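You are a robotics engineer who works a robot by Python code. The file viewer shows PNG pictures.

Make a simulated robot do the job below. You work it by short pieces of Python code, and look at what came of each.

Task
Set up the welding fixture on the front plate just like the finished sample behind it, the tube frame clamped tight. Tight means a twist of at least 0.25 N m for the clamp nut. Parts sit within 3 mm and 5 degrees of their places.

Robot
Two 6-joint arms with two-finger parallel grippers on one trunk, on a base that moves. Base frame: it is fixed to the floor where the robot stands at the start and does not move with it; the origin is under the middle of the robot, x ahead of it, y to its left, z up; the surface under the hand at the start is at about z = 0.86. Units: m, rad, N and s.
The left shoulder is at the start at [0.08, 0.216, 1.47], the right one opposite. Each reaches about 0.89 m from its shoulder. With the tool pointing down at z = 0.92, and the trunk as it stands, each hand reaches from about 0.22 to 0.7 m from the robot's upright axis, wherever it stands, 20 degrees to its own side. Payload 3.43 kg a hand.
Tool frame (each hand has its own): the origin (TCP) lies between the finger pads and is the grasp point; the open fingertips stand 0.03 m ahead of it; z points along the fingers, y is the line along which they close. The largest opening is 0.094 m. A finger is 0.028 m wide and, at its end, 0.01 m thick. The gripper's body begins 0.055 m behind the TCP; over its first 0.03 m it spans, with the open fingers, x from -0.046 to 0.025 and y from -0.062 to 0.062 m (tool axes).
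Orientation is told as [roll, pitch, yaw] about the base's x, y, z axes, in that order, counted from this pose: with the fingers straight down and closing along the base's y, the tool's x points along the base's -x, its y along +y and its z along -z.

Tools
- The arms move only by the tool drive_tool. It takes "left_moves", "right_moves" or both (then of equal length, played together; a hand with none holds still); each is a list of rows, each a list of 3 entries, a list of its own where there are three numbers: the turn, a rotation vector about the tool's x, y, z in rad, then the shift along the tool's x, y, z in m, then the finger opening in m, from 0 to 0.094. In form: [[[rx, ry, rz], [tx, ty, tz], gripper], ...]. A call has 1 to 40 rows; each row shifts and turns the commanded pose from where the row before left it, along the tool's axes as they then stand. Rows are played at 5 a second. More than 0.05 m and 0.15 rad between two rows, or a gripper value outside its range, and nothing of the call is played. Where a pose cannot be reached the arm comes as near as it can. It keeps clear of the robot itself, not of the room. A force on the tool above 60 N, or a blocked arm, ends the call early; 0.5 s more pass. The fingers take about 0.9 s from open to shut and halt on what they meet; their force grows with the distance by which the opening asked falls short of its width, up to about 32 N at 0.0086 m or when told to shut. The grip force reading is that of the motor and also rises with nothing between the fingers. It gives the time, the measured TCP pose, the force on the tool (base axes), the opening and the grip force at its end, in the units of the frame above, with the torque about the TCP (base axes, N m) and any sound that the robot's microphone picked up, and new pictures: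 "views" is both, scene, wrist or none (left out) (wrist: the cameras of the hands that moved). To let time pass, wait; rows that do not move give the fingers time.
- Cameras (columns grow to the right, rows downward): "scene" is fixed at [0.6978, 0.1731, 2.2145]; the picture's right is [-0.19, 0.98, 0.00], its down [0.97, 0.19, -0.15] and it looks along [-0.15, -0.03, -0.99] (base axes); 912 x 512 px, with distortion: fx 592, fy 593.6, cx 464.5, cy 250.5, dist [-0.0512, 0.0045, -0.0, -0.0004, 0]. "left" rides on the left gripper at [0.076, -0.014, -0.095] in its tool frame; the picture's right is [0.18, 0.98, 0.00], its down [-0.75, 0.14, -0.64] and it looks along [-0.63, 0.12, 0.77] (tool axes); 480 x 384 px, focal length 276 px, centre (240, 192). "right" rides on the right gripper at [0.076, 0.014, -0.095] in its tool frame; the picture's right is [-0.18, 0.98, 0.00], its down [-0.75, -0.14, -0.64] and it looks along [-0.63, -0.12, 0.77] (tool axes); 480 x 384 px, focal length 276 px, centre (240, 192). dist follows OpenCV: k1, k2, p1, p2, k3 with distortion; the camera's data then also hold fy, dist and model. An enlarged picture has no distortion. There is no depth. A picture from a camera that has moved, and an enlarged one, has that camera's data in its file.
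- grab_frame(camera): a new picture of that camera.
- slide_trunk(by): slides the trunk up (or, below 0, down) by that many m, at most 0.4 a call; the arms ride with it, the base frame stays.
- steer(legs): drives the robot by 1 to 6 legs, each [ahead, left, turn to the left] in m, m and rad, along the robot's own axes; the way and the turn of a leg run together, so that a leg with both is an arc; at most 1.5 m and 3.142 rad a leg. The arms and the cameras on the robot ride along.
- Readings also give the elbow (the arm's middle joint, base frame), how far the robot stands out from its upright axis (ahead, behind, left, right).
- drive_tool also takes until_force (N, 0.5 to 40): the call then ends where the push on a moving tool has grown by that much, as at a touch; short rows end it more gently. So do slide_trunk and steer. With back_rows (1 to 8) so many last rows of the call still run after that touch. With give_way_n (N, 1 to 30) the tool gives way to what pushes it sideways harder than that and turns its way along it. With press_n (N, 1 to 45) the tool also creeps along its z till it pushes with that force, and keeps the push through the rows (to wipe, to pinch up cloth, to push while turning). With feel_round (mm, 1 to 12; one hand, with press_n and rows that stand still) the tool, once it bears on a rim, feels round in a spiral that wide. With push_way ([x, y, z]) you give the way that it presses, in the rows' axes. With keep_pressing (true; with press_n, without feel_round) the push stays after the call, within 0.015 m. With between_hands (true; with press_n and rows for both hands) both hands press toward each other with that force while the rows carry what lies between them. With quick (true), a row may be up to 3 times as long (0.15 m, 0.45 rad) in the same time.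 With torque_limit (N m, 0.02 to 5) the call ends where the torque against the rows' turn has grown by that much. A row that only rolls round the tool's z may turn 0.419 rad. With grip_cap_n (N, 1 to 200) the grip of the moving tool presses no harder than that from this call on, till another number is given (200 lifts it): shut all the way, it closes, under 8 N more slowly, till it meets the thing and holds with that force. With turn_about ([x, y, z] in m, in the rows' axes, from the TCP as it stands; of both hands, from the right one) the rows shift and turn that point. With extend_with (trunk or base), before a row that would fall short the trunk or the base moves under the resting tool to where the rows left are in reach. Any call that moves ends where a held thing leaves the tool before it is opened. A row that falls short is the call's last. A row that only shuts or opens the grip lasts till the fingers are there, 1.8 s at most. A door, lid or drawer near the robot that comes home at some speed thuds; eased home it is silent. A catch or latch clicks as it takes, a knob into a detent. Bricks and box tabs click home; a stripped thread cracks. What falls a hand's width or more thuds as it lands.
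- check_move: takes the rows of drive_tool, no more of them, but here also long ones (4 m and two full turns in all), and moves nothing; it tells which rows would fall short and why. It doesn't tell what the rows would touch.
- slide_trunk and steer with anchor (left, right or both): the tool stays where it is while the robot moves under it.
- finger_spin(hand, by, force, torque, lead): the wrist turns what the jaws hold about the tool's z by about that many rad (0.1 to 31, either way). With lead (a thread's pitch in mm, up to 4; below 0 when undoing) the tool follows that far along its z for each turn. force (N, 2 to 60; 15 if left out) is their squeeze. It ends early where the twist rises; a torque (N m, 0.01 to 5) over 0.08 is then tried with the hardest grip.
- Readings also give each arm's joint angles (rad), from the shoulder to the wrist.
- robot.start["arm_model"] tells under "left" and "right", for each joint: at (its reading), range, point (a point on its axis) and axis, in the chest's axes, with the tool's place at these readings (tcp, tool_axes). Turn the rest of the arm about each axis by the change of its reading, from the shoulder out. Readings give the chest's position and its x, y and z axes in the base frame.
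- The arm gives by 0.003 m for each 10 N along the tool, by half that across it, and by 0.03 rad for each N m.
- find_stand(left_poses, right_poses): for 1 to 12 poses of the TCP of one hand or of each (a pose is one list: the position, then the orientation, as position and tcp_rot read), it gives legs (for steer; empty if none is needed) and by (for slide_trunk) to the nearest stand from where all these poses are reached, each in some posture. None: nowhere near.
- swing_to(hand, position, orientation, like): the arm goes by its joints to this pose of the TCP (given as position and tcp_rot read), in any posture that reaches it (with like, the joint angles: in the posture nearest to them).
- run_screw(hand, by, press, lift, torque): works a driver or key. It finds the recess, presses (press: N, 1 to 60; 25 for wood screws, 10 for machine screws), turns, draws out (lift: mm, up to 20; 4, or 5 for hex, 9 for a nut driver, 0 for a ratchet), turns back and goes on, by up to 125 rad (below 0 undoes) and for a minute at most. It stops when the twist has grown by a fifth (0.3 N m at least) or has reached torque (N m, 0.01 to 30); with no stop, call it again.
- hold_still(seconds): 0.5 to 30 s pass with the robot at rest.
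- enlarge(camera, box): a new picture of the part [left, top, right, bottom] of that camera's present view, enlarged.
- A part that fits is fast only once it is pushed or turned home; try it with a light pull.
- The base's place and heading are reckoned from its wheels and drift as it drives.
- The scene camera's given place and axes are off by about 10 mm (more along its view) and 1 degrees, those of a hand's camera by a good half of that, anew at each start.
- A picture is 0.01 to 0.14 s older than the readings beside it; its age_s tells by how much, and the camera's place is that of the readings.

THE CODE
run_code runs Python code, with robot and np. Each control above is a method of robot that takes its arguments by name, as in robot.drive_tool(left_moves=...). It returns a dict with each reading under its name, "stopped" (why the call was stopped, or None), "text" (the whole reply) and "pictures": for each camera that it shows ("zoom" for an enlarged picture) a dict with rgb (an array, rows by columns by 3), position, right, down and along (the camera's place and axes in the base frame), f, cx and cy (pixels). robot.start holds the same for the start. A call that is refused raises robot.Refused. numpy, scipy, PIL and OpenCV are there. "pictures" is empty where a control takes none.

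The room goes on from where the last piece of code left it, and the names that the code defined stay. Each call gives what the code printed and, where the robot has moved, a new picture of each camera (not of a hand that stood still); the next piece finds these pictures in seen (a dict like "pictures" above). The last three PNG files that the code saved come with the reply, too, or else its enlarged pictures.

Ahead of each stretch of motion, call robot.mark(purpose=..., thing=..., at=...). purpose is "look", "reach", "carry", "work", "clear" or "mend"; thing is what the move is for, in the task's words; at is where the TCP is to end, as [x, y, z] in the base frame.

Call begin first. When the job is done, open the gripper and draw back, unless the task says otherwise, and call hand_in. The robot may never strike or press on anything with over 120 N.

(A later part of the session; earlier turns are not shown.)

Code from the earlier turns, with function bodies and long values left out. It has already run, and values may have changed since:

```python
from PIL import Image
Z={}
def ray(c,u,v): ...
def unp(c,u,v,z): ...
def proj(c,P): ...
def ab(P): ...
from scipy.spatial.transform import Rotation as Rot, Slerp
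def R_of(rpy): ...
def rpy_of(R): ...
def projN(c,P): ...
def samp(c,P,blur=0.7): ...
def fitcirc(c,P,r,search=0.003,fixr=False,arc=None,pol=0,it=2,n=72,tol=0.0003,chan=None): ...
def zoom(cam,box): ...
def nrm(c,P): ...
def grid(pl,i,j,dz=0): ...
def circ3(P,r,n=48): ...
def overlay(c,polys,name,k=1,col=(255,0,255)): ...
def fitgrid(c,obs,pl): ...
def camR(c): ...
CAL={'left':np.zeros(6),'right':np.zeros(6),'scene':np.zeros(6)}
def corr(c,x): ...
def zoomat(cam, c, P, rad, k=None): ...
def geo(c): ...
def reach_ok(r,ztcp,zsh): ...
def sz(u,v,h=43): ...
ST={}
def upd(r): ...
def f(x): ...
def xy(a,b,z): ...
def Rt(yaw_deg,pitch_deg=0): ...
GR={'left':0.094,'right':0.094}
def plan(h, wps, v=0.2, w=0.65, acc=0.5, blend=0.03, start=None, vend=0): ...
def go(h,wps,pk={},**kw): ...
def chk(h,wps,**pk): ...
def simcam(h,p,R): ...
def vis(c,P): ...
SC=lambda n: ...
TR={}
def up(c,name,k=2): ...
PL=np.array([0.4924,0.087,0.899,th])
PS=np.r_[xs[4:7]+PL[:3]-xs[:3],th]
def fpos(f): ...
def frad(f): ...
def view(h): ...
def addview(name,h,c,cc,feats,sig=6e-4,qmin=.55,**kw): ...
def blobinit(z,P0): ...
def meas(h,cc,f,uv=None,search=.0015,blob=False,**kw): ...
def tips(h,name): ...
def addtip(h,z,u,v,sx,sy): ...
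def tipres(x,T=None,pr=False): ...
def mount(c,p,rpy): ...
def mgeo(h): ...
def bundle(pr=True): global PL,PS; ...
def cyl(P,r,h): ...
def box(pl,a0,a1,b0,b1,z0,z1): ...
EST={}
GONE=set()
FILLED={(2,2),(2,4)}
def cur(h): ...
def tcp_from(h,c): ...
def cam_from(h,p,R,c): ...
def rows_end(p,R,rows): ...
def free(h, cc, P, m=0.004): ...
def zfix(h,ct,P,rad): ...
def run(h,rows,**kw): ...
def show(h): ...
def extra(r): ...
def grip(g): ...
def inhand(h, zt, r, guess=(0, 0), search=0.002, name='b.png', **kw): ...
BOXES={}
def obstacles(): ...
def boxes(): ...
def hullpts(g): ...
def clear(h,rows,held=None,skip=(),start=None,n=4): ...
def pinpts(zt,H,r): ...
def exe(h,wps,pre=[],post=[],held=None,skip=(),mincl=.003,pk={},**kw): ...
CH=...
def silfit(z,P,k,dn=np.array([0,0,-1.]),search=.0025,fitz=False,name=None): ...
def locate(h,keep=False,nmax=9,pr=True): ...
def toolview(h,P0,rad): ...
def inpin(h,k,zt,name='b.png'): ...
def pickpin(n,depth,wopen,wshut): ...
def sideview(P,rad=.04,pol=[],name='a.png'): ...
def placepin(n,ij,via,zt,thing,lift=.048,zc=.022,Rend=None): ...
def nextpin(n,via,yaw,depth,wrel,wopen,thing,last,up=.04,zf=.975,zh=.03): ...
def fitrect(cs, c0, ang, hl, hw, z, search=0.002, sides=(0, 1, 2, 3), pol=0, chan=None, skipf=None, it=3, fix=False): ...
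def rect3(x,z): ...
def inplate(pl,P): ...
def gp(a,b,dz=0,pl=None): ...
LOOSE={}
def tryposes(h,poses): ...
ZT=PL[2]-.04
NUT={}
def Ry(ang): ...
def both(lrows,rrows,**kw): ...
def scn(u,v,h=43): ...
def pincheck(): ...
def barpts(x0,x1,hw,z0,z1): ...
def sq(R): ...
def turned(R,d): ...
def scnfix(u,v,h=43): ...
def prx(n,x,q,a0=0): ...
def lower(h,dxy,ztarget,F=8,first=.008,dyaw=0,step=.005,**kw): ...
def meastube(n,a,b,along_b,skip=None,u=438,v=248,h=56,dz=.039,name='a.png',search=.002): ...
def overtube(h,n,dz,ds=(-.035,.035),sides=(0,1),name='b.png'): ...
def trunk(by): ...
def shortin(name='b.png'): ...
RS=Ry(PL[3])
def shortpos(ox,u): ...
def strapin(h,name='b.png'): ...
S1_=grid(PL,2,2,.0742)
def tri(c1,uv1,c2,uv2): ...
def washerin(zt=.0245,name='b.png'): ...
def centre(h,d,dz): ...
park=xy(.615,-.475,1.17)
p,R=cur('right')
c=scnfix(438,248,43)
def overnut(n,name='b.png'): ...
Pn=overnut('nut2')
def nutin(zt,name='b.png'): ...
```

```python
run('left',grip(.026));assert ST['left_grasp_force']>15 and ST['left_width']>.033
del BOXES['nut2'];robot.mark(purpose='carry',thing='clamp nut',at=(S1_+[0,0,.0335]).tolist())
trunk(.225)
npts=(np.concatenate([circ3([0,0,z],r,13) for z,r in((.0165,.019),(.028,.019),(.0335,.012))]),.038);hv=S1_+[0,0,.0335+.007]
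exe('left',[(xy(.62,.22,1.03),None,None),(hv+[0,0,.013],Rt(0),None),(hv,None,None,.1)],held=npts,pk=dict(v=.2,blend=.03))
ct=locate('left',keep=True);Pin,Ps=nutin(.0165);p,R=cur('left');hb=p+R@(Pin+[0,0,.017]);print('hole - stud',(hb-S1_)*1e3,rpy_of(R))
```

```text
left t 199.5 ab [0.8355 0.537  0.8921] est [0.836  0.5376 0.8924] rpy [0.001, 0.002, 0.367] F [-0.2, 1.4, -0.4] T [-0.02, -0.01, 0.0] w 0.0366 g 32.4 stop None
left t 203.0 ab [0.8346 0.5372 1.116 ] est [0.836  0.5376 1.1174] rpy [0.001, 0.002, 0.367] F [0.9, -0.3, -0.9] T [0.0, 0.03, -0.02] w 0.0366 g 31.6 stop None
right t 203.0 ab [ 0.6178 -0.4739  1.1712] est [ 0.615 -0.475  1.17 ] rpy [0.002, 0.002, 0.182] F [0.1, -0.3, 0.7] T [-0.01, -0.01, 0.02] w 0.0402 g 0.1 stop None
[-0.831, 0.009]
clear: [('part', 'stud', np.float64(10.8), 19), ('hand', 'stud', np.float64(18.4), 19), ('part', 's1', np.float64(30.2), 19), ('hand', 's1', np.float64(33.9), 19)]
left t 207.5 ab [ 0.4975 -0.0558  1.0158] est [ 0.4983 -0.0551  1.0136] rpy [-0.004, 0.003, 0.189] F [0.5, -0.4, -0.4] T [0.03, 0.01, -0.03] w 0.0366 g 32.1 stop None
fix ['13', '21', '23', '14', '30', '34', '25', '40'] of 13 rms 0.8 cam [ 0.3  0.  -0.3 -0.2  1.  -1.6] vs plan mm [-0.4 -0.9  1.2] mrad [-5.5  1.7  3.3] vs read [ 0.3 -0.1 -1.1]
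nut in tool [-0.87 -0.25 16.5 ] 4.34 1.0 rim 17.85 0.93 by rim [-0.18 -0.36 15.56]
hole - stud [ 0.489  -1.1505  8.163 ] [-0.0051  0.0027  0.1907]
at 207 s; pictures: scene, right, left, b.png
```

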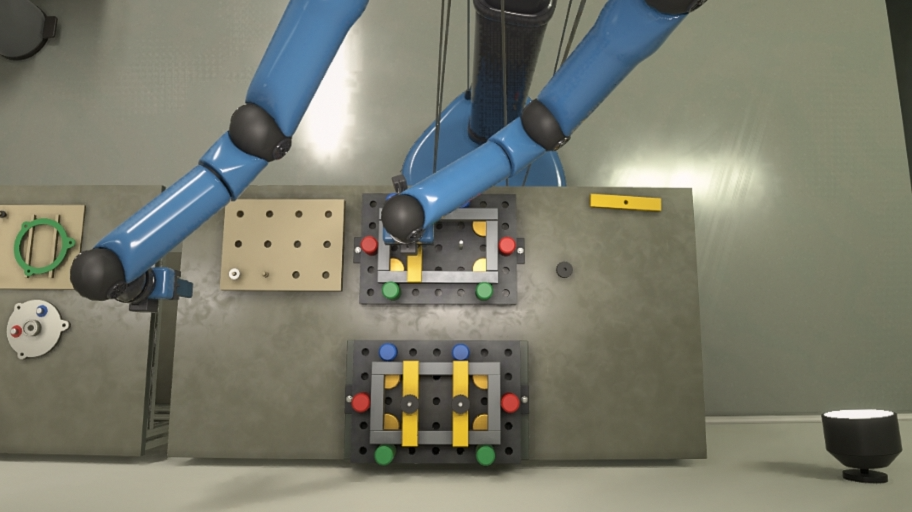

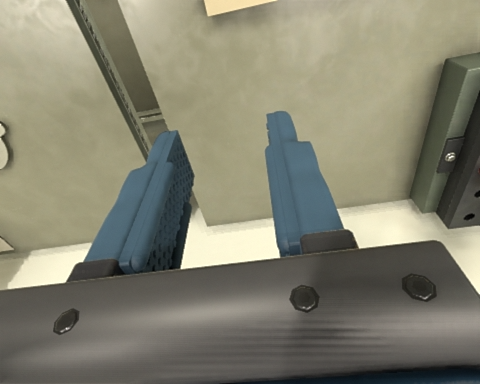

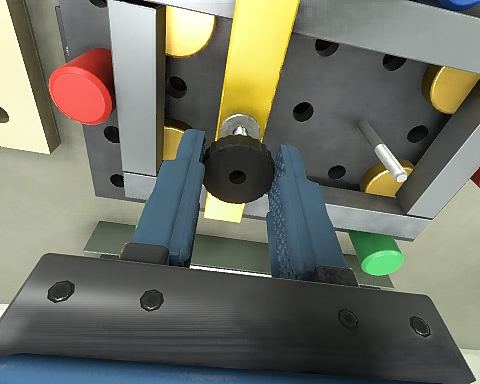

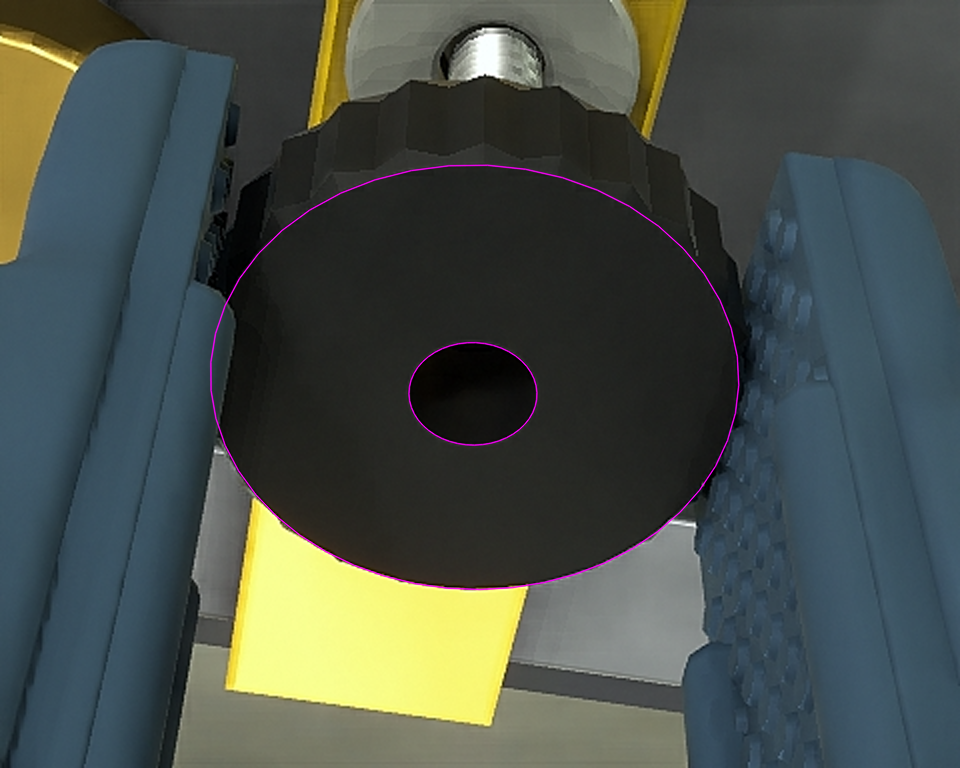

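```python
Pin=(Pin+Ps)/2;hb=p+R@(Pin+[0,0,.0175])
centre('left',(S1_-hb)[:2],-.0045);p,R=cur('left');hb=p+R@(Pin+[0,0,.0175]);print('hole - stud',(hb-S1_)*1e3)
assert np.linalg.norm((hb-S1_)[:2])<.0012
lower('left',(S1_-hb)[:2]*.7,PL[2]+.054+.0335,F=4,first=.003,step=.002)
ct=locate('left');p,R=cur('left');Pin2,Ps2=nutin(.016);print('hub below stud top',(S1_[2]-(p+R@(Pin+[0,0,.0175]))[2])*1e3)
```

```text
left t 208.2 ab [ 0.4978 -0.055   1.0123] est [ 0.4979 -0.0546  1.0102] rpy [-0.003, 0.003, 0.189] F [-0.1, 0.0, -0.5] T [0.02, -0.01, 0.01] w 0.0366 g 32.4 stop None
fix ['13', '21', '23', '14', '30', '34', '25', '40'] of 13 rms 0.7 cam [-0.5  0.2 -0.6 -0.4 -0.6 -0.3] vs plan mm [-0.  -0.1 -0.6] mrad [ 0.9 -0.3 -0.2] vs read [ 0.   0.4 -2.6]
hole - stud [ 0.0038 -0.0256  3.0731]
left t 211.2 ab [ 0.496  -0.0537  0.9926] est [ 0.4964 -0.0537  0.9915] rpy [-0.003, 0.003, 0.189] F [0.0, 0.2, 0.4] T [0.07, 0.01, -0.04] w 0.0366 g 32.5 stop stopped in row 12 (left hand): the force on the tool changed by as much as was asked; the commanded pose now lies on the row's line, as far along as the tool got
  >> stopped in row 12 (left hand): the force on the tool changed by as much as was asked; the commanded pose now lies on the row's line, as far along as the tool got
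fix ['21', '23', '34', '25', '40'] of 13 rms 0.2 cam [-1.2  0.4 -0.8 -0.1 -0.3 -0.1] vs plan mm [ 0.7 -1.1 -0.2] mrad [-0.3 -0.2 -0.1] vs read [ 1.  -1.  -1.3]
nut in tool [ 5.77 -2.29 16.  ] 3.29 0.44 rim 17.65 0.67 by rim [ 5.57 -2.26 16.29]
hub below stud top 15.312906524285076
at 211 s; pictures: scene, left, b.png
```

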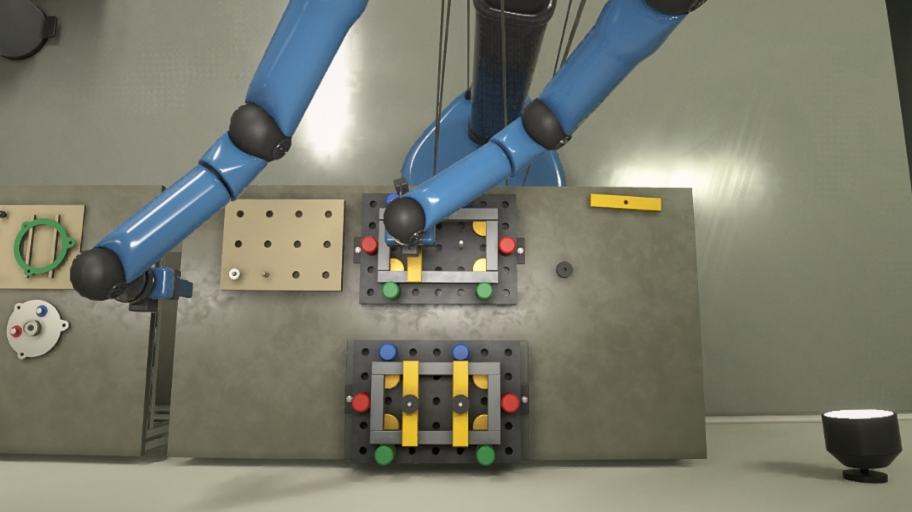

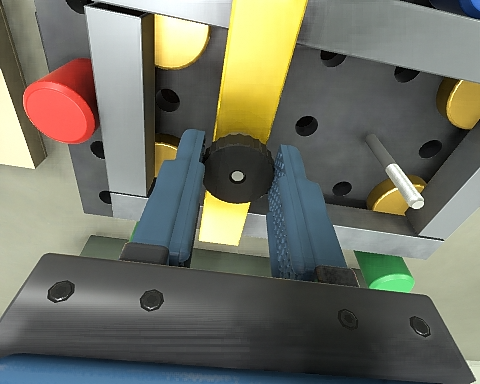

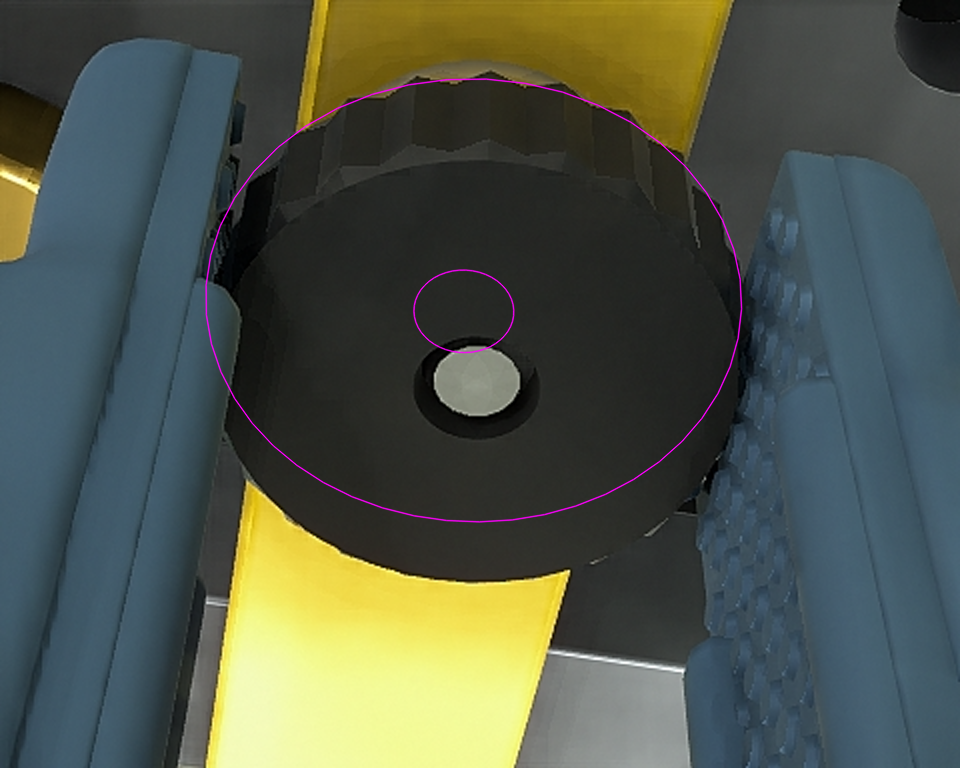

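```python
robot.mark(purpose='work',thing='clamp nut',at=gp(0,-.05,.054+.0335).tolist())
r=upd(robot.finger_spin(hand='left',by=31,force=15,torque=0.4,lead=1.25));print(r['text'])
EST.pop('left');GR['left']=ST['left_width']
ct=locate('left');p,R=cur('left');print('tcp',inplate(PL,p)*1e3,p[2]-PL[2])
Image.fromarray(zfix('left',ct,gp(0,-.05,.065),.03)['rgb']).resize((960,768)).save('b.png')
```

```text
clock: 274.2
left_position: [0.4984, 0.0398, 0.989]
left_tcp_rot: [-0.001, -0.003, 2.966]
left_force: [-0.5, 0.1, -0.6]
left_mean force: [-0.17, -0.07, 0.27]
left_wrist_torque: [0.0, 0.01, -0.04]
left_width: 0.0568
left_grasp_force: 0.0
left_joint angles: [-0.763, 0.36, 0.0, 1.393, 0.0, -1.756, -2.557]
left_elbow: [0.268, 0.2584, 1.1712]
right_position: [0.6943, -0.3496, 1.1738]
right_tcp_rot: [0.002, 0.002, 0.182]
right_force: [0.2, -0.2, 0.4]
right_mean force: [-0.05, 0.06, -0.01]
right_wrist_torque: [-0.04, -0.01, 0.03]
right_width: 0.0402
right_grasp_force: 0.0
right_joint angles: [0.494, 0.888, 0.0, 1.049, 0.0, -1.939, -0.672]
right_elbow: [0.4217, -0.2018, 1.299]
trunk travel left (down, up): [-0.83, 0.01]
robot x, y, heading: [0.0738, 0.1605, -0.002]
stands out: [0.673, 0.4, 0.355, 0.559]
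chest position: [0.0722, 0.1539, 1.5002]
chest axes: [[1.0, 0.0032, -0.0003], [-0.0032, 1.0, 0.0002], [0.0003, -0.0002, 1.0]]
fingers rolled: 19.199
strokes: 7
fix ['33', '21', '34', '13', '25', '00'] of 13 rms 1.0 cam [ 0.3  1.2 -2.1 -0.3  0.8 -0.2] vs plan mm [ 1.4 -1.3 -1. ] mrad [2.2 3.  0.3] vs read [ 1.4 -1.3 -1. ]
tcp [ -0.0949 -50.2458] 0.08914795307206569
at 274 s; pictures: scene, left, b.png
```

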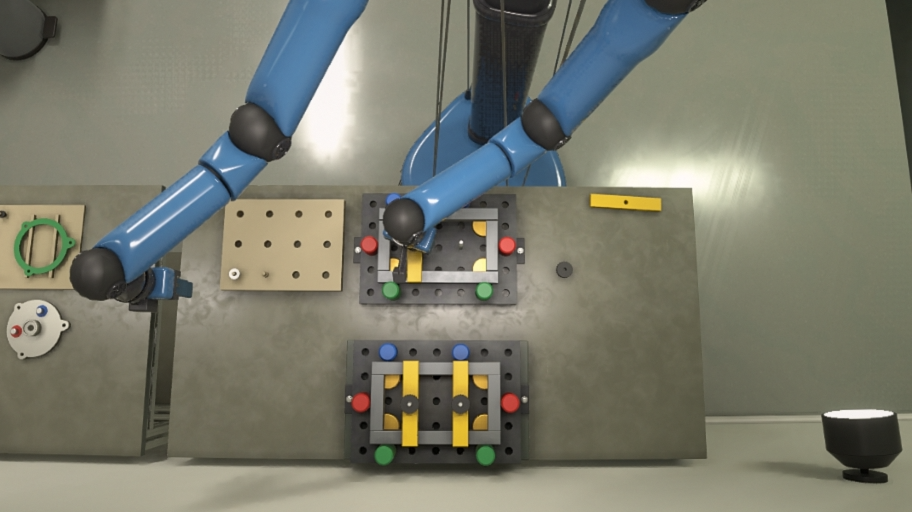

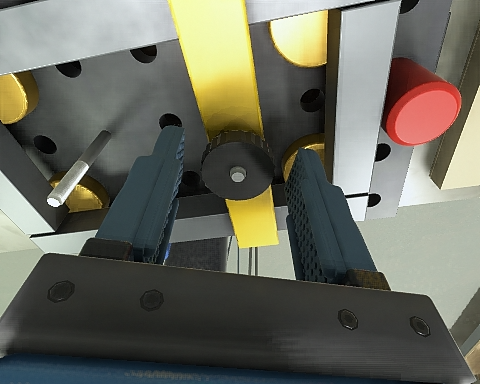

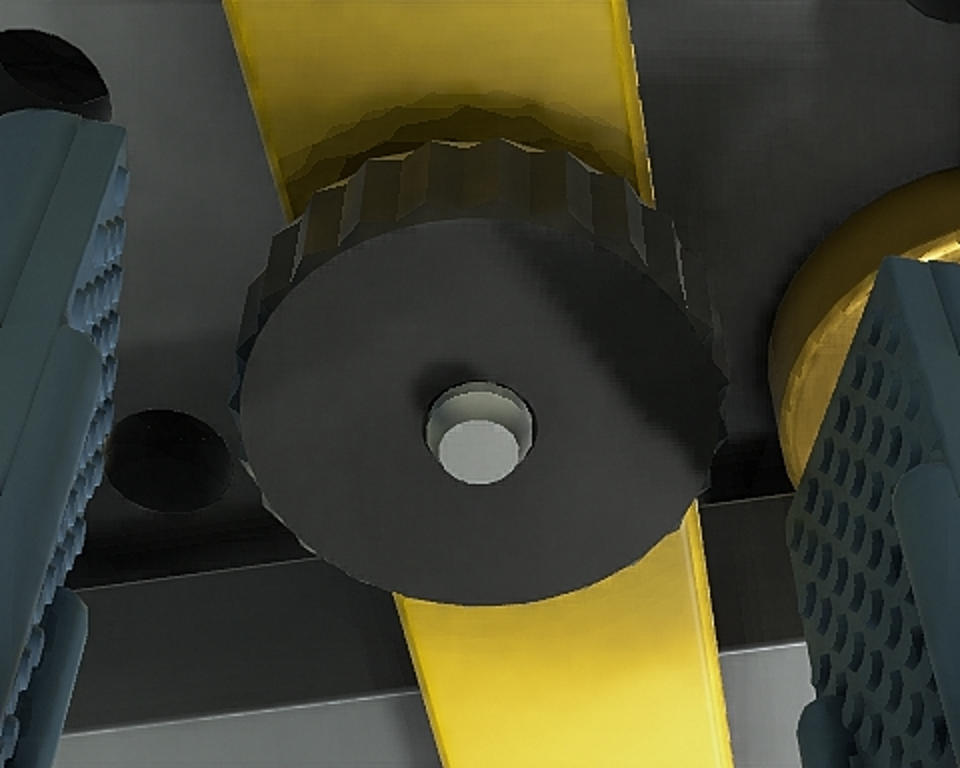

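```python
print({k:v for k,v in r.items() if not k.startswith(('left_','right_','chest','text'))})
def nutheight(ct,j):
    z=zfix('left',ct,grid(PL,2,j,.068),.028)
    P,r_,q=fitcirc(z,grid(PL,2,j,.0715),.0177,search=.0015,it=3);Q,r2,q2=fitcirc(z,grid(PL,2,j,.0742),.003,search=.0012,pol=-1,it=3)
    # both circles lie on the stud's axis: find where their rays pass it
    def onaxis(P):
        o=z['position'];d=P-o;A=grid(PL,2,j);t=((A-o)[:2]@d[:2])/(d[:2]@d[:2]);return (o+d*t)[2]-PL[2]
    print('nut top %.1f stud top %.1f'%(onaxis(P)*1e3,onaxis(Q)*1e3),r_,q,r2,q2);overlay(z,[circ3(P,r_),circ3(Q,r2)],'b.png',2)
nutheight(ct,2)
c=corr(Z['Lnut'],CAL['left']);overlay(c,[circ3(grid(PS,2,4,.0742),.003),circ3(grid(PS,2,4,.071),.0177),circ3(grid(PS,2,4,.051),.0125),circ3(grid(PS,2,4,.054),.012)],'a.png',3);Image.open('a.png').rotate(180).crop((100,200,900,700)).save('a.png')
```

```text
{'stopped': None, 'clock': 274.2, 'trunk travel left (down, up)': [-0.83, 0.01], 'robot x, y, heading': [0.0738, 0.1605, -0.002], 'stands out': [0.673, 0.4, 0.355, 0.559], 'fingers rolled': 19.199, 'strokes': 7, 'pictures': {}}
nut top 70.9 stud top 73.8 0.01798801087921806 0.8194444444444444 0.002983304030778816 0.9444444444444444
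at 274 s; pictures: b.png, a.png
```

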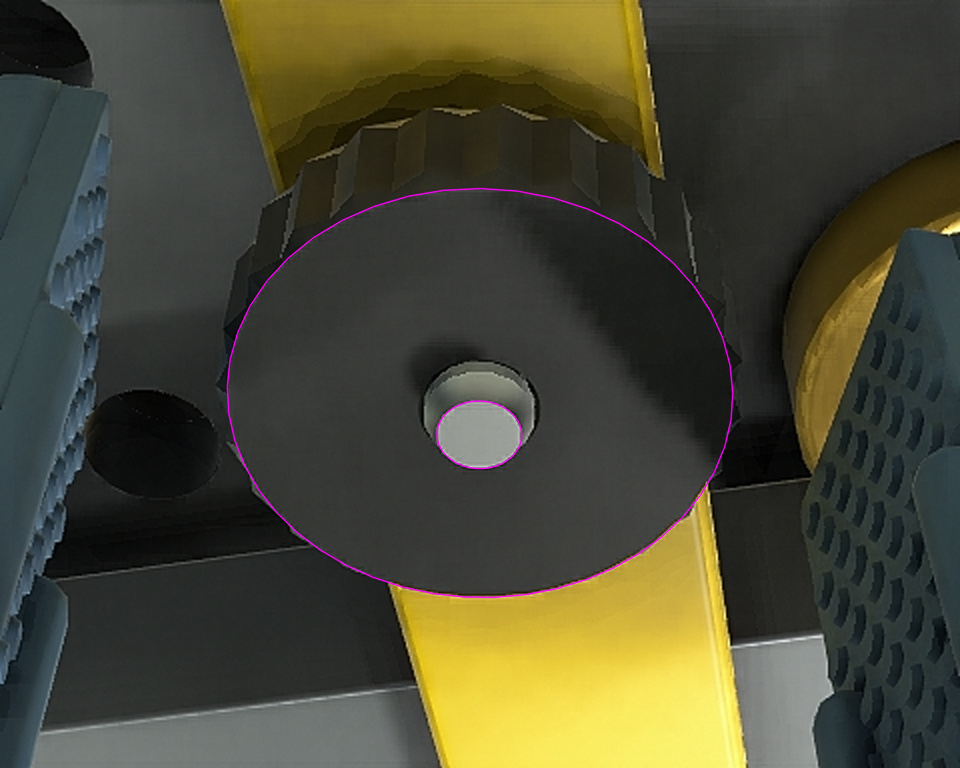

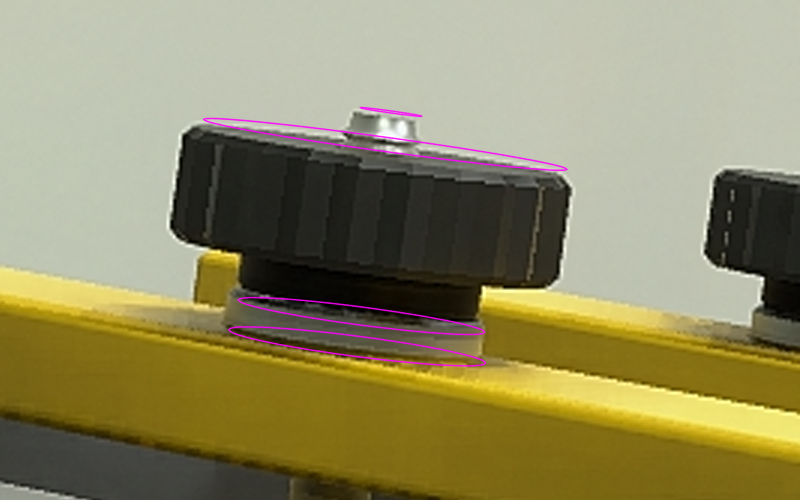

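```python
r=upd(robot.finger_spin(hand='left',by=12,force=15,torque=0.4,lead=1.25));show('left');extra(r);print(r['stopped'],ST['left_joint angles'])
EST.pop('left');GR['left']=ST['left_width']
ct=locate('left');p,R=cur('left');print('tcp',inplate(PL,p)*1e3,p[2]-PL[2]);nutheight(ct,2)
```

```text
left t 327.6 ab [ 0.4996 -0.0547  0.9865] est [ 0.4982 -0.0553  0.988 ] rpy [0.002, 0.006, -0.092] F [0.1, 0.4, -0.1] T [-0.01, 0.02, 0.0] w 0.0568 g 0.0 stop the twist at the wrist rose to the torque asked for
  >> fingers rolled: 7.243 | strokes: 6 | stopped: the twist at the wrist rose to the torque asked for
the twist at the wrist rose to the torque asked for [-0.761, 0.363, 0.0, 1.382, 0.003, -1.752, 0.667]
fix ['23', '34'] of 8 rms 0.8 cam [-0.7  1.5 -1.1 -1.   0.2  0.2] vs plan mm [ 0.2 -0.2 -0.8] mrad [-2.8 -0.9  0.9] vs read [ 0.2 -0.2 -0.8]
tcp [  1.4098 -49.8711] 0.08684849302909248
nut top 69.5 stud top 73.8 0.01761679731710099 0.7083333333333334 0.002967927734569591 0.9583333333333334
at 328 s; pictures: scene, left, b.png
```

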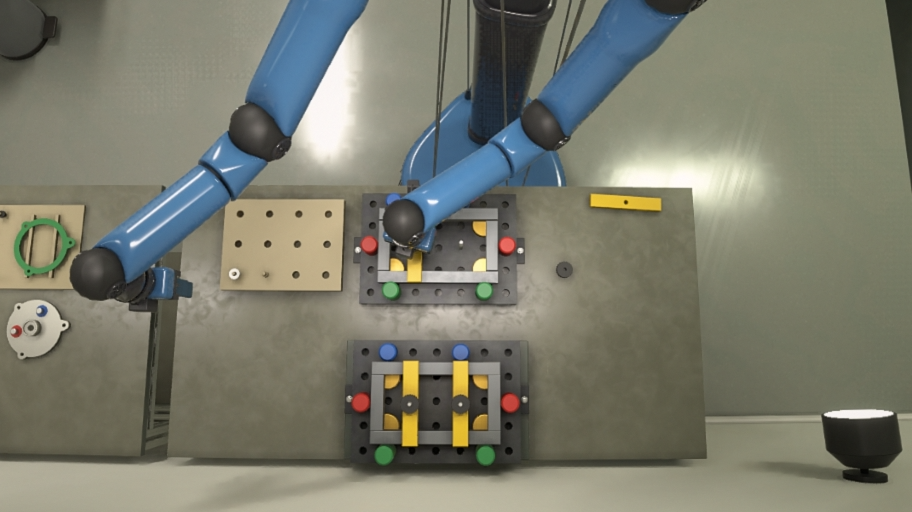

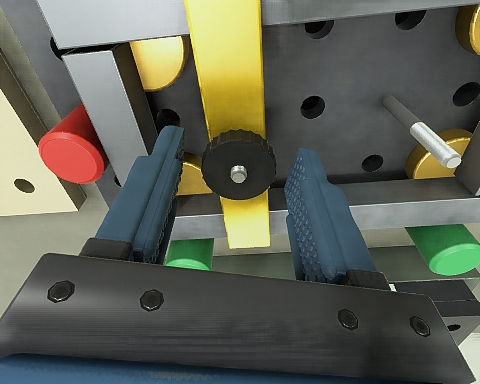

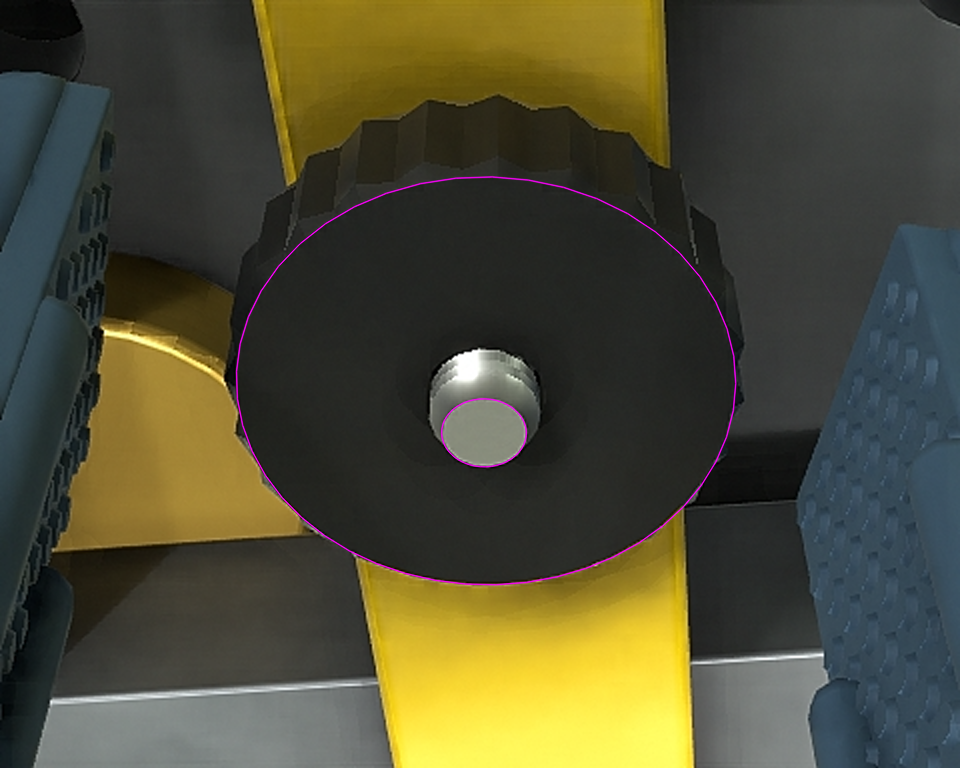

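```python
BOXES['n1']=(gp(0,-.05,.07),0,.019,.019)
rc=np.r_[ST['chest position'][:2],0]
def rotabout(P,d,c=rc): return c+Rot.from_rotvec([0,0,d]).as_matrix()@(np.array(P)-c)
x=LOOSE['strapL'];p,R=cur('left')
for t_ in(.2,.25,.3,.35):
    Rg=Ry(x[2]-np.pi-t_);g=rotabout(np.r_[x[:2],ZT+.032],-t_)
    print(t_,ab(g),tryposes('left',[(p+[0,0,.04],R),(xy(.5,.2,1.02),R),(g+[0,0,.08],Rg),(g,Rg),(g+(rc-g)*[.04,.04,0],Rg)])[:160])
    print('   studs',tryposes('left',[(rotabout(grid(PL,2,4,.13),-t_),Ry(PL[3]-t_))])[:100],'|',tryposes('right',[(rotabout(TR['w0']+[0,0,.024],-t_),Ry(PL[3]-t_)),(rotabout(xy(.52,-.2,1.02),-t_),Ry(PL[3]-t_)),(rotabout(grid(PL,2,4,.125),-t_),Ry(PL[3]-t_))])[:160])
```

```text
0.2 [0.4374 0.3685 0.8909] every row is in reach
   studs every row is in reach | right hand would fall short: row 3 (row 3: the arm would meet the other arm; short by 0.106 m and 0.0 rad; no clear posture reaches the last pose from here; it 
0.25 [0.4485 0.3513 0.8909] every row is in reach
   studs every row is in reach | right hand would fall short: row 3 (row 3: the arm would meet the other arm; short by 0.085 m and 0.0 rad; no clear posture reaches the last pose from here; it 
0.3 [0.4587 0.3336 0.8909] every row is in reach
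   studs every row is in reach | right hand would fall short: row 3 (row 3: the arm would meet the other arm; short by 0.061 m and 0.0 rad; no clear posture reaches the last pose from here; it 
0.35 [0.468  0.3154 0.8909] every row is in reach
   studs every row is in reach | right hand would fall short: row 3 (row 3: the arm would meet the other arm; short by 0.037 m and 0.0 rad; no clear posture reaches the last pose from here; it
at 328 s; pictures: scene
```

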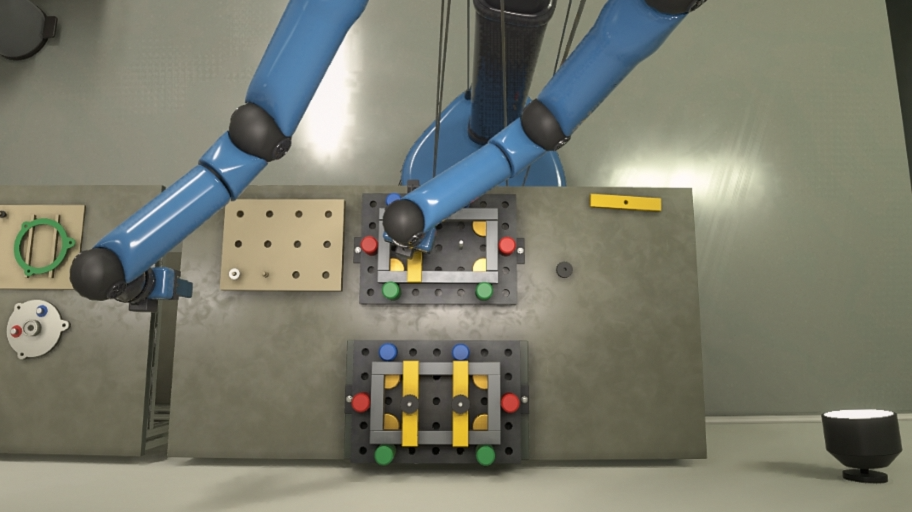

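```python
p,R=cur('left');robot.mark(purpose='clear',thing='clamp nut',at=(p+[0,0,.04]).tolist())
exe('left',[(p+[0,0,.04],None,.05)],pk=dict(v=.12))
x=LOOSE['strapL'];robot.mark(purpose='reach',thing='second clamp strap',at=[x[0],x[1],ZT+.032])
r=upd(robot.steer(legs=[[0,0,.25]]));EST.clear();show('left');show('right');extra(r);print(ST['robot x, y, heading'],ST['chest position'])
c,cc=view('left');overlay(cc,[circ3(grid(PL,i,j),.00825) for i in range(5) for j in range(7) if (i,j) not in FILLED],'a.png',2)
c2,cc2=view('right');overlay(cc2,[circ3(grid(PS,i,j),.00825) for i in range(5) for j in range(7)],'b.png',2)
```

```text
clear: [('hand', 'n1', np.float64(6.6), 1), ('hand', 's1', np.float64(11.7), 0), ('hand', 'stud', np.float64(22.4), 1), ('hand', 'sr', np.float64(25.2), 0)]
left t 328.7 ab [ 0.4992 -0.0549  1.0276] est [ 0.4997 -0.0549  1.0257] rpy [0.0, 0.006, -0.092] F [-0.8, -0.3, 0.5] T [-0.05, 0.0, -0.04] w 0.0496 g 0.0 stop None
left t 330.4 ab [0.5351 0.0521 1.0267] est [0.5351 0.0521 1.0267] rpy [0.0, 0.008, 0.163] F [-1.1, -0.5, -0.6] T [0.0, 0.01, 0.01] w 0.0496 g 0.1 stop None
right t 330.4 ab [ 0.7552 -0.3246  1.1724] est [ 0.7552 -0.3246  1.1724] rpy [0.0, 0.001, 0.436] F [-0.1, -1.1, 0.0] T [-0.01, -0.02, 0.01] w 0.0402 g 0.1 stop None
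[0.0715, 0.1591, 0.259] [0.0717, 0.1549, 1.4996]
at 330 s; pictures: scene, right, left, a.png, b.png
```

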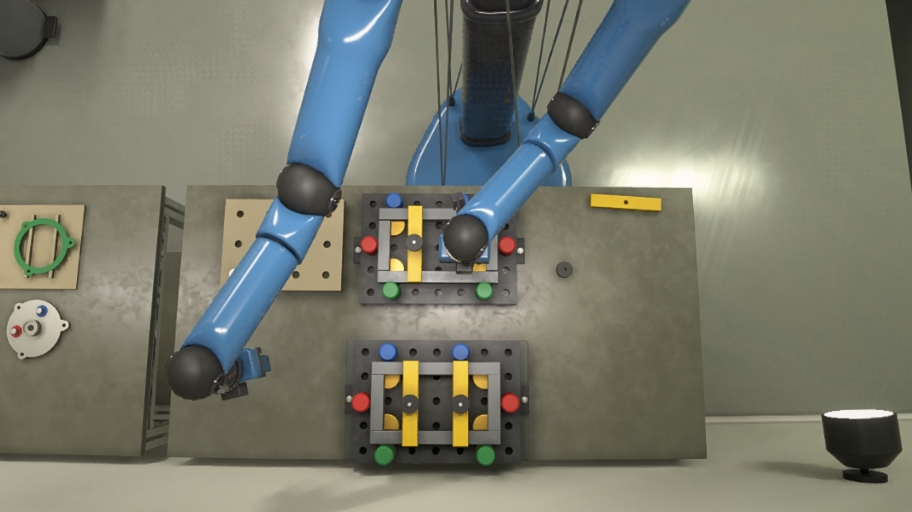

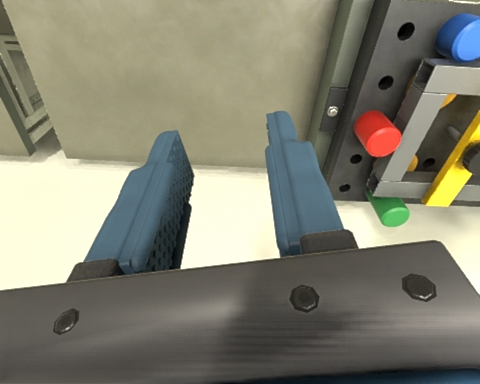

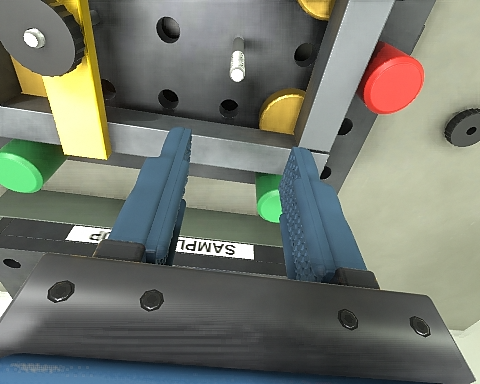

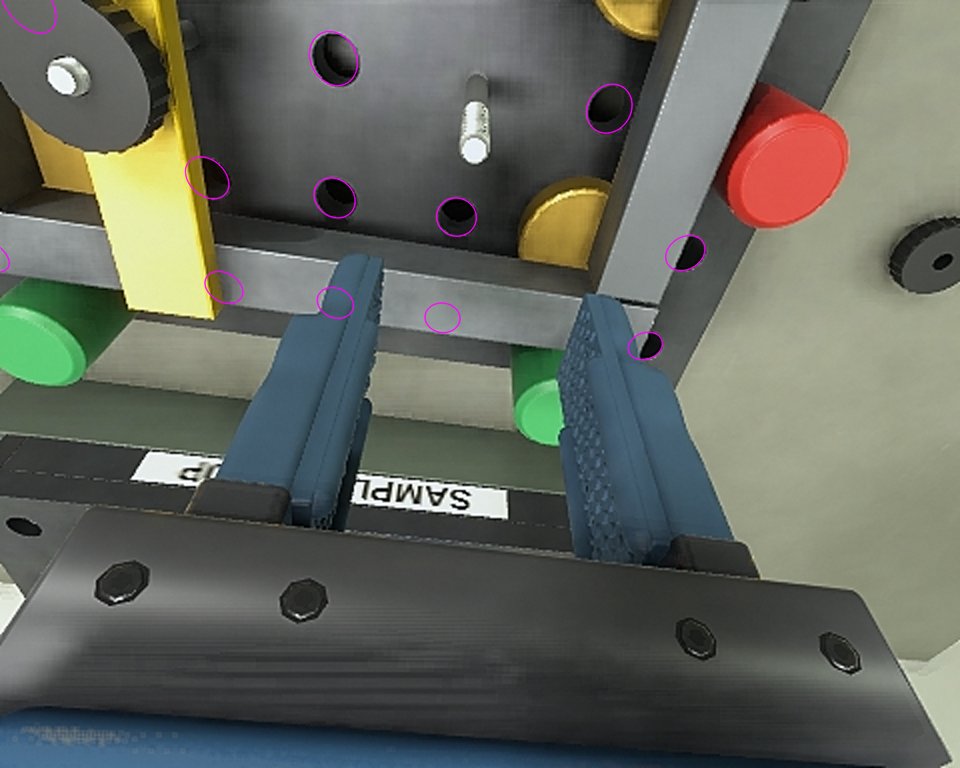

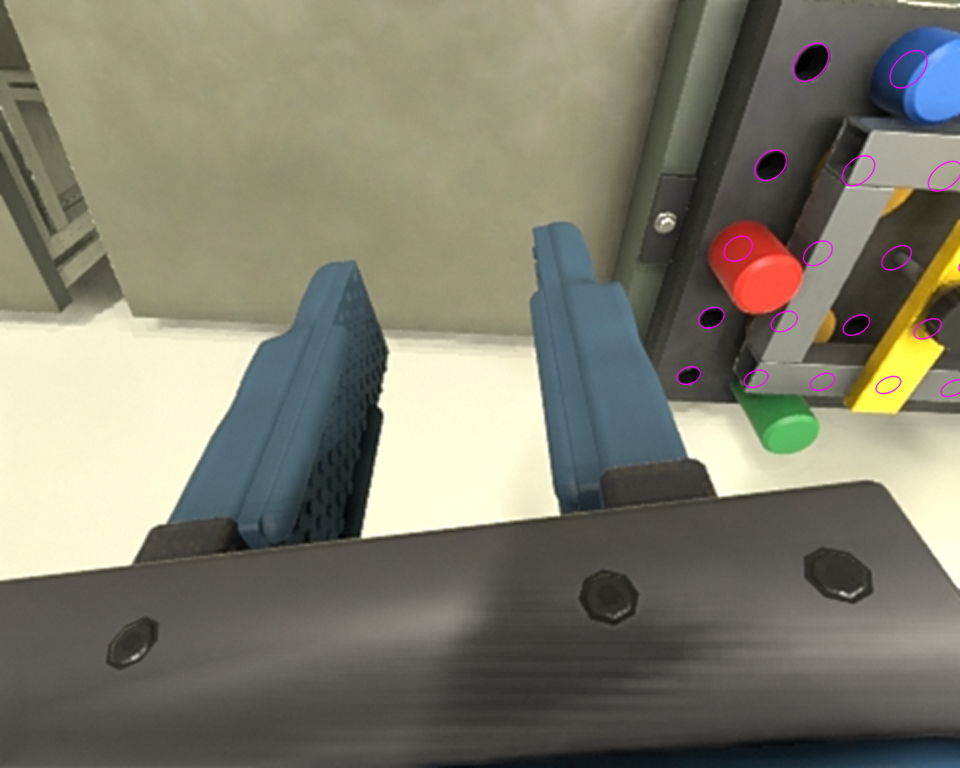

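```python
locate('left');EST['right']=tcp_from('right',cc2)
x=LOOSE['strapL'];RG=Ry(x[2]-np.pi);gl=np.r_[x[:2],ZT+.0325]
rl=plan('left',[(xy(.49,.22,1.02),Rt(-35),None),(gl+[0,0,.07],RG,.048),(gl+[0,0,.03],None,None,.1)],v=.22)
tw=TR['w0']+[0,0,.0245]
rr_=plan('right',[(xy(.62,-.43,1.04),None,None),(tw+[0,0,.05],RS,.038),(tw+[0,0,.022],None,None,.1)],v=.16)
clear('left',rl,skip=['table']);clear('right',rr_);print(len(rl),len(rr_))
robot.mark(purpose='reach',thing='second clamp strap and second washer',at=gl.tolist())
both(rl,rr_)
c,cc=view('left');p,R=tcp_from('left',cc);EST['left']=(np.r_[p[:2],(p[2]+ST['left_position'][2])/2],R)
z=zoomat('left',cc,np.r_[x[:2],ZT+.011],.02);Ph,r_,q=fitcirc(z,np.r_[x[:2],ZT+.011],.0049,search=.002);print('hole',(Ph[:2]-x[:2])*1e3,r_,q);overlay(z,[circ3(Ph,r_)],'a.png',2)
u=np.array([np.cos(x[2]),np.sin(x[2]),0]);zs=[zoomat('left',cc,np.r_[x[:2],ZT+.012]+u*d,.035) for d in(.035,-.03)]
xr,q=fitrect(zs,x[:2],x[2],x[3],x[4],ZT+.012,sides=(0,1),search=.002,chan=CH['y'],pol=-1,skipf=lambda P:not free('left',cc,P,.002));print((xr-x)*1e3,q,sq(R)-xr[2]+np.pi)
ctr=locate('right');z=zfix('right',ctr,TR['w0'],.02);Pw,r_,q=fitcirc(z,TR['w0'],.0123,search=.002,it=3);print((Pw-TR['w0'])*1e3,r_,q);overlay(z,[circ3(Pw,r_)],'b.png',2)
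```

```text
fix ['23', '25', '34', '33', '36'] of 8 rms 0.2 cam [-0.9 -0.2 -0.9  0.5 -0.4 -0.8] vs plan mm [ 0.  -0.5  0.1] mrad [-1.7 -1.7 -1.9] vs read [ 0.  -0.5  0.1]
clear: [('hand', 'stud', np.float64(23.9), 1), ('hand', 'strapL', np.float64(24.3), 16), ('hand', 'r1', np.float64(45.6), 5), ('hand', 'g1', np.float64(49.3), 0)]
clear: [('hand', 'w0', np.float64(10.7), 12), ('hand', 'tray', np.float64(28.7), 12), ('hand', 'table', np.float64(50.7), 12), ('hand', 'sample', np.float64(161.3), 1)]
17 13
left t 334.2 ab [0.385  0.4303 0.9241] est [0.3848 0.431  0.9214] rpy [0.0, 0.005, -1.442] F [0.5, -0.3, 0.5] T [-0.01, 0.0, 0.01] w 0.0478 g 0.0 stop None
right t 334.2 ab [ 0.5552 -0.4641  0.9409] est [ 0.5572 -0.4641  0.9397] rpy [0.0, -0.001, 0.185] F [0.0, 0.0, -0.6] T [-0.01, 0.02, 0.02] w 0.0382 g 0.1 stop None
hole [0.0415 0.9992] 0.004792589856994716 0.8611111111111112
[-0.152  -0.0193 -0.3279  0.     -0.0217] 1.0 -8.190716038303236e-05
fix [] of 1 rms 0.0 cam [0. 0. 0. 0. 0. 0.] vs plan mm [-1.5 -0.4 -0.3] mrad [-1.5  0.8  0.6] vs read [ 0.5 -0.  -1.5]
[-0.9543  1.4047  0.    ] 0.012296105117898568 0.8055555555555556
at 334 s; pictures: scene, right, left, a.png, b.png
```

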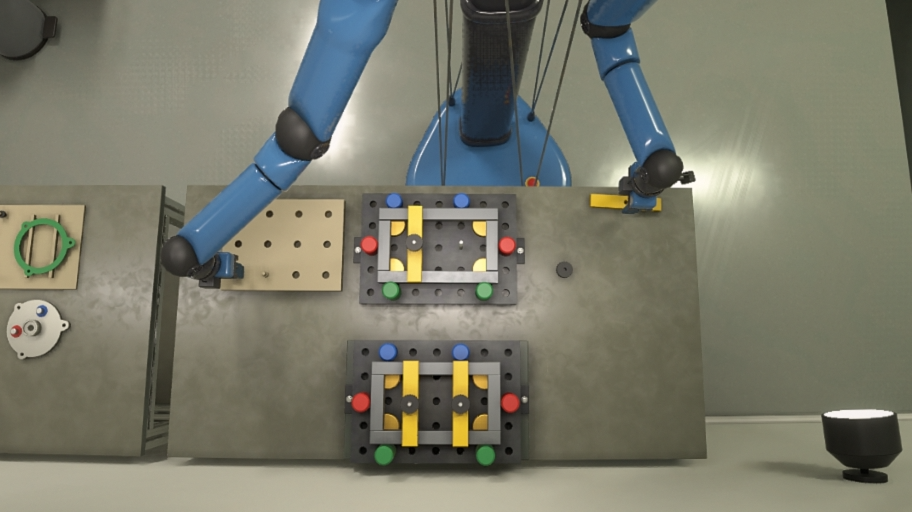

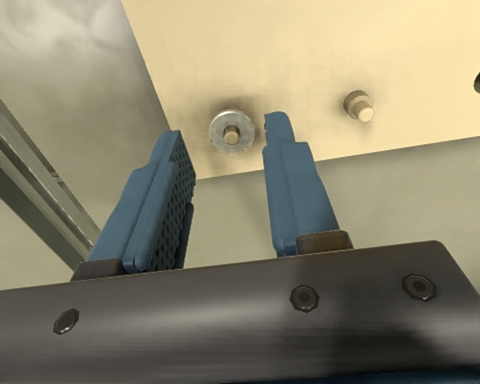

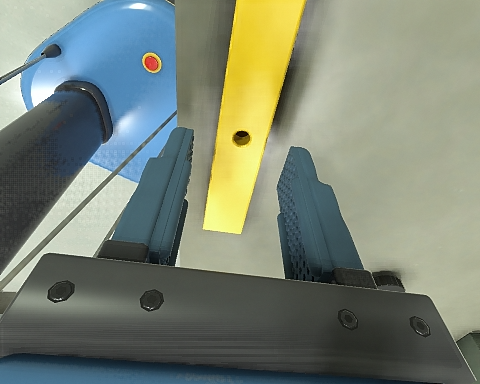

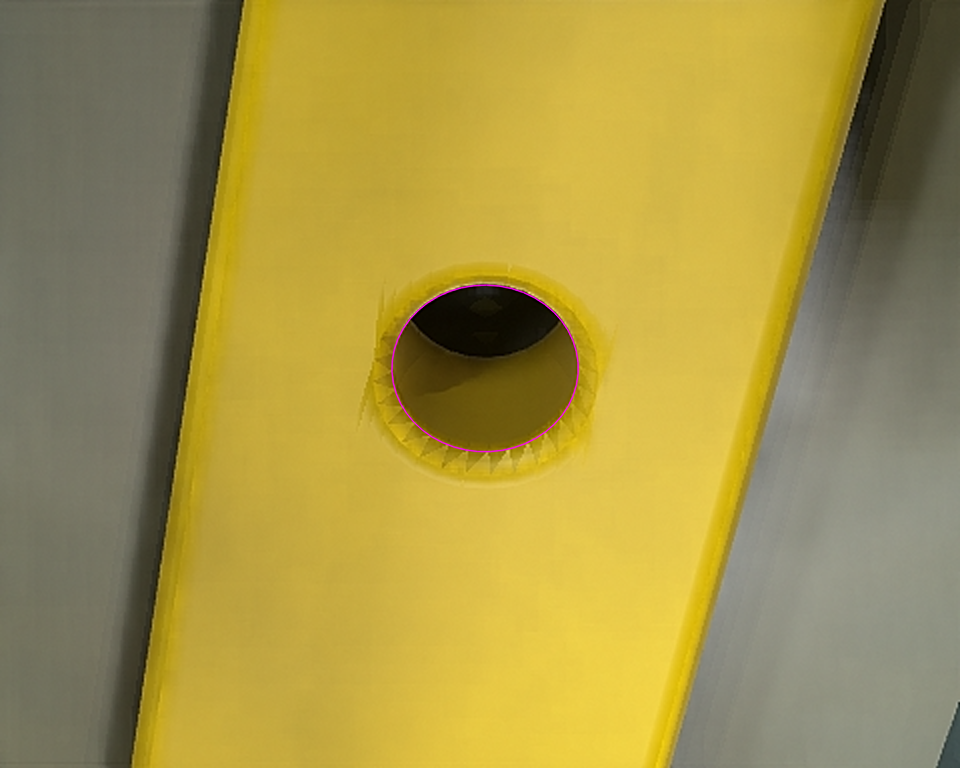

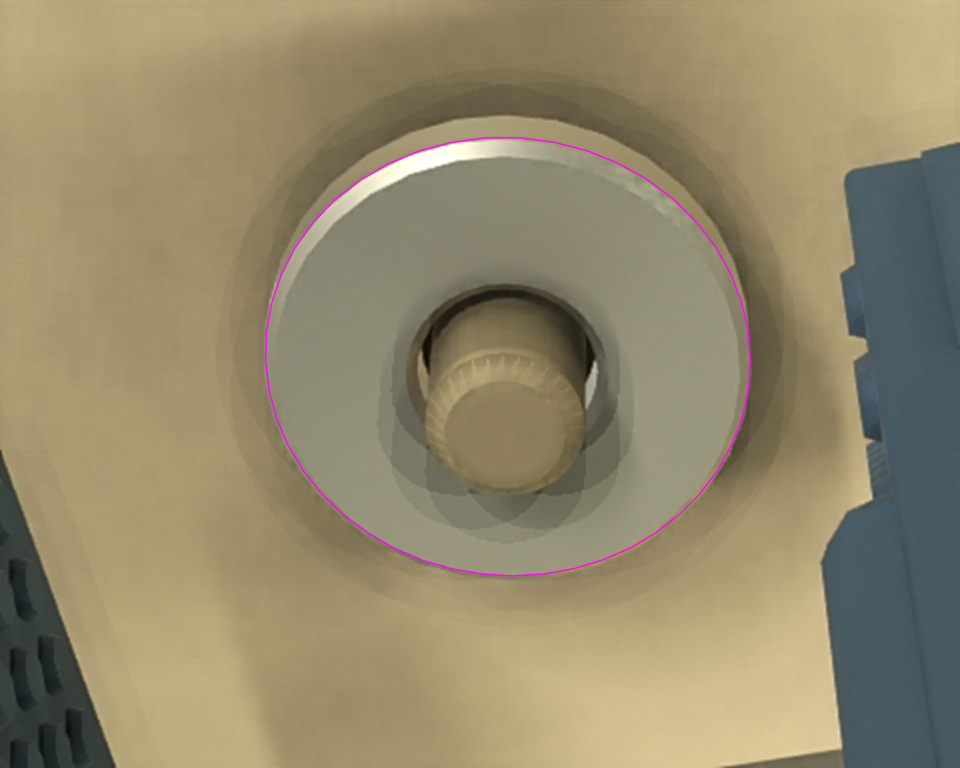

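```python
p,R=cur('right');EST['right']=(p+[0,0,.0006],R)
gl=np.r_[Ph[:2],ZT+.0325];tw=np.r_[Pw[:2],TR['w0'][2]+.0245]
rl=plan('left',[(gl,None,.044)],v=.08);rr_=plan('right',[(tw,None,.036)],v=.06)
n=max(len(rl),len(rr_));pad=lambda R:R+[[[0,0,0],[0,0,0],R[-1][2]]]*(n-len(R))
both(pad(rl)+grip(.017),pad(rr_)+grip(.018))
assert ST['left_grasp_force']>15 and ST['left_width']>.026 and ST['right_grasp_force']>10 and ST['right_width']>.022
del BOXES['strapL'];GONE.add('w0');washerin(name='a.png')
def strapin(h,zt=.0205,name='b.png'):
    zs=[toolview(h,np.array([d,0,zt]),.025) for d in(.05,.025)]
    xt,q=fitrect(zs,[0,0],0,.083,.015,zt,sides=(0,1),skipf=lambda b:b[0]<.02,chan=CH['y'],pol=-1);print('strap in tool',(xt*1e3).round(1),q)
    P,r_,q=inhand(h,zt+.001,.0048,name=name);return P,xt[2]
S2_=grid(PL,2,4,.074);hv=S2_+[0,0,.0325+.008];p,R=cur('left');strap=barpts(-.083,.083,.015,.0205,.0325)
robot.mark(purpose='carry',thing='second clamp strap',at=gp(0,.05,.039+.0325).tolist())
exe('left',[(p+[0,0,.045],None,None,.12),(xy(.47,.24,1.015),Rt(-30),None),(hv+[0,0,.012],RS,None),(hv,None,None,.1)],held=strap,skip=['table'],pk=dict(v=.2,blend=.03))
ct=locate('left');Pin,an=strapin('left');p,R=cur('left')
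hb=p+R@(Pin+[0,0,.011]);print('hole - stud',(hb-S2_)*1e3,'yaw',np.degrees(sq(R)-an-PL[3]),rpy_of(R))
```

```text
left t 336.1 ab [0.3847 0.432  0.8909] est [0.385  0.432  0.8914] rpy [-0.002, 0.005, -1.442] F [-0.8, -0.7, 1.0] T [0.19, 0.08, 0.07] w 0.0292 g 32.0 stop None
right t 336.1 ab [ 0.5573 -0.4621  0.917 ] est [ 0.5565 -0.4625  0.9177] rpy [-0.001, 0.004, 0.185] F [0.2, -0.7, 0.4] T [-0.03, 0.05, -0.02] w 0.0239 g 19.4 stop None
washer in tool [ 0.75  0.51 24.5 ] 12.96 0.68 hole [ 0.35 -0.03 25.  ] 4.39 0.74
clear: [('part', 'stud', np.float64(8.0), 17), ('hand', 'stud', np.float64(15.2), 17), ('part', 'g1', np.float64(30.4), 17), ('part', 'r1', np.float64(40.2), 12)]
left t 340.2 ab [0.4988 0.0475 1.0144] est [0.4986 0.0449 1.0134] rpy [0.001, -0.008, 0.183] F [0.9, 1.0, -1.7] T [-0.02, 0.0, -0.01] w 0.0292 g 32.4 stop None
fix ['23', '25', '32', '21'] of 10 rms 0.4 cam [-1.8 -0.1 -1.   0.6 -1.9 -0.4] vs plan mm [ 0.3  1.1 -0.2] mrad [ 1.9 -8.2  0.3] vs read [ 0.6 -1.4 -1.2]
strap in tool [ 0.  -0.4  1.8 83.  14.9] 1.0
in tool [-1.14 -0.06 21.5 ] r 4.68 q 0.86 by radius [-3.22  0.28 24.42]
hole - stud [1.7023 1.3531 7.8019] yaw -0.0857094692373662 [ 0.0004 -0.0084  0.1846]
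at 340 s; pictures: scene, right, left, a.png, b.png
```

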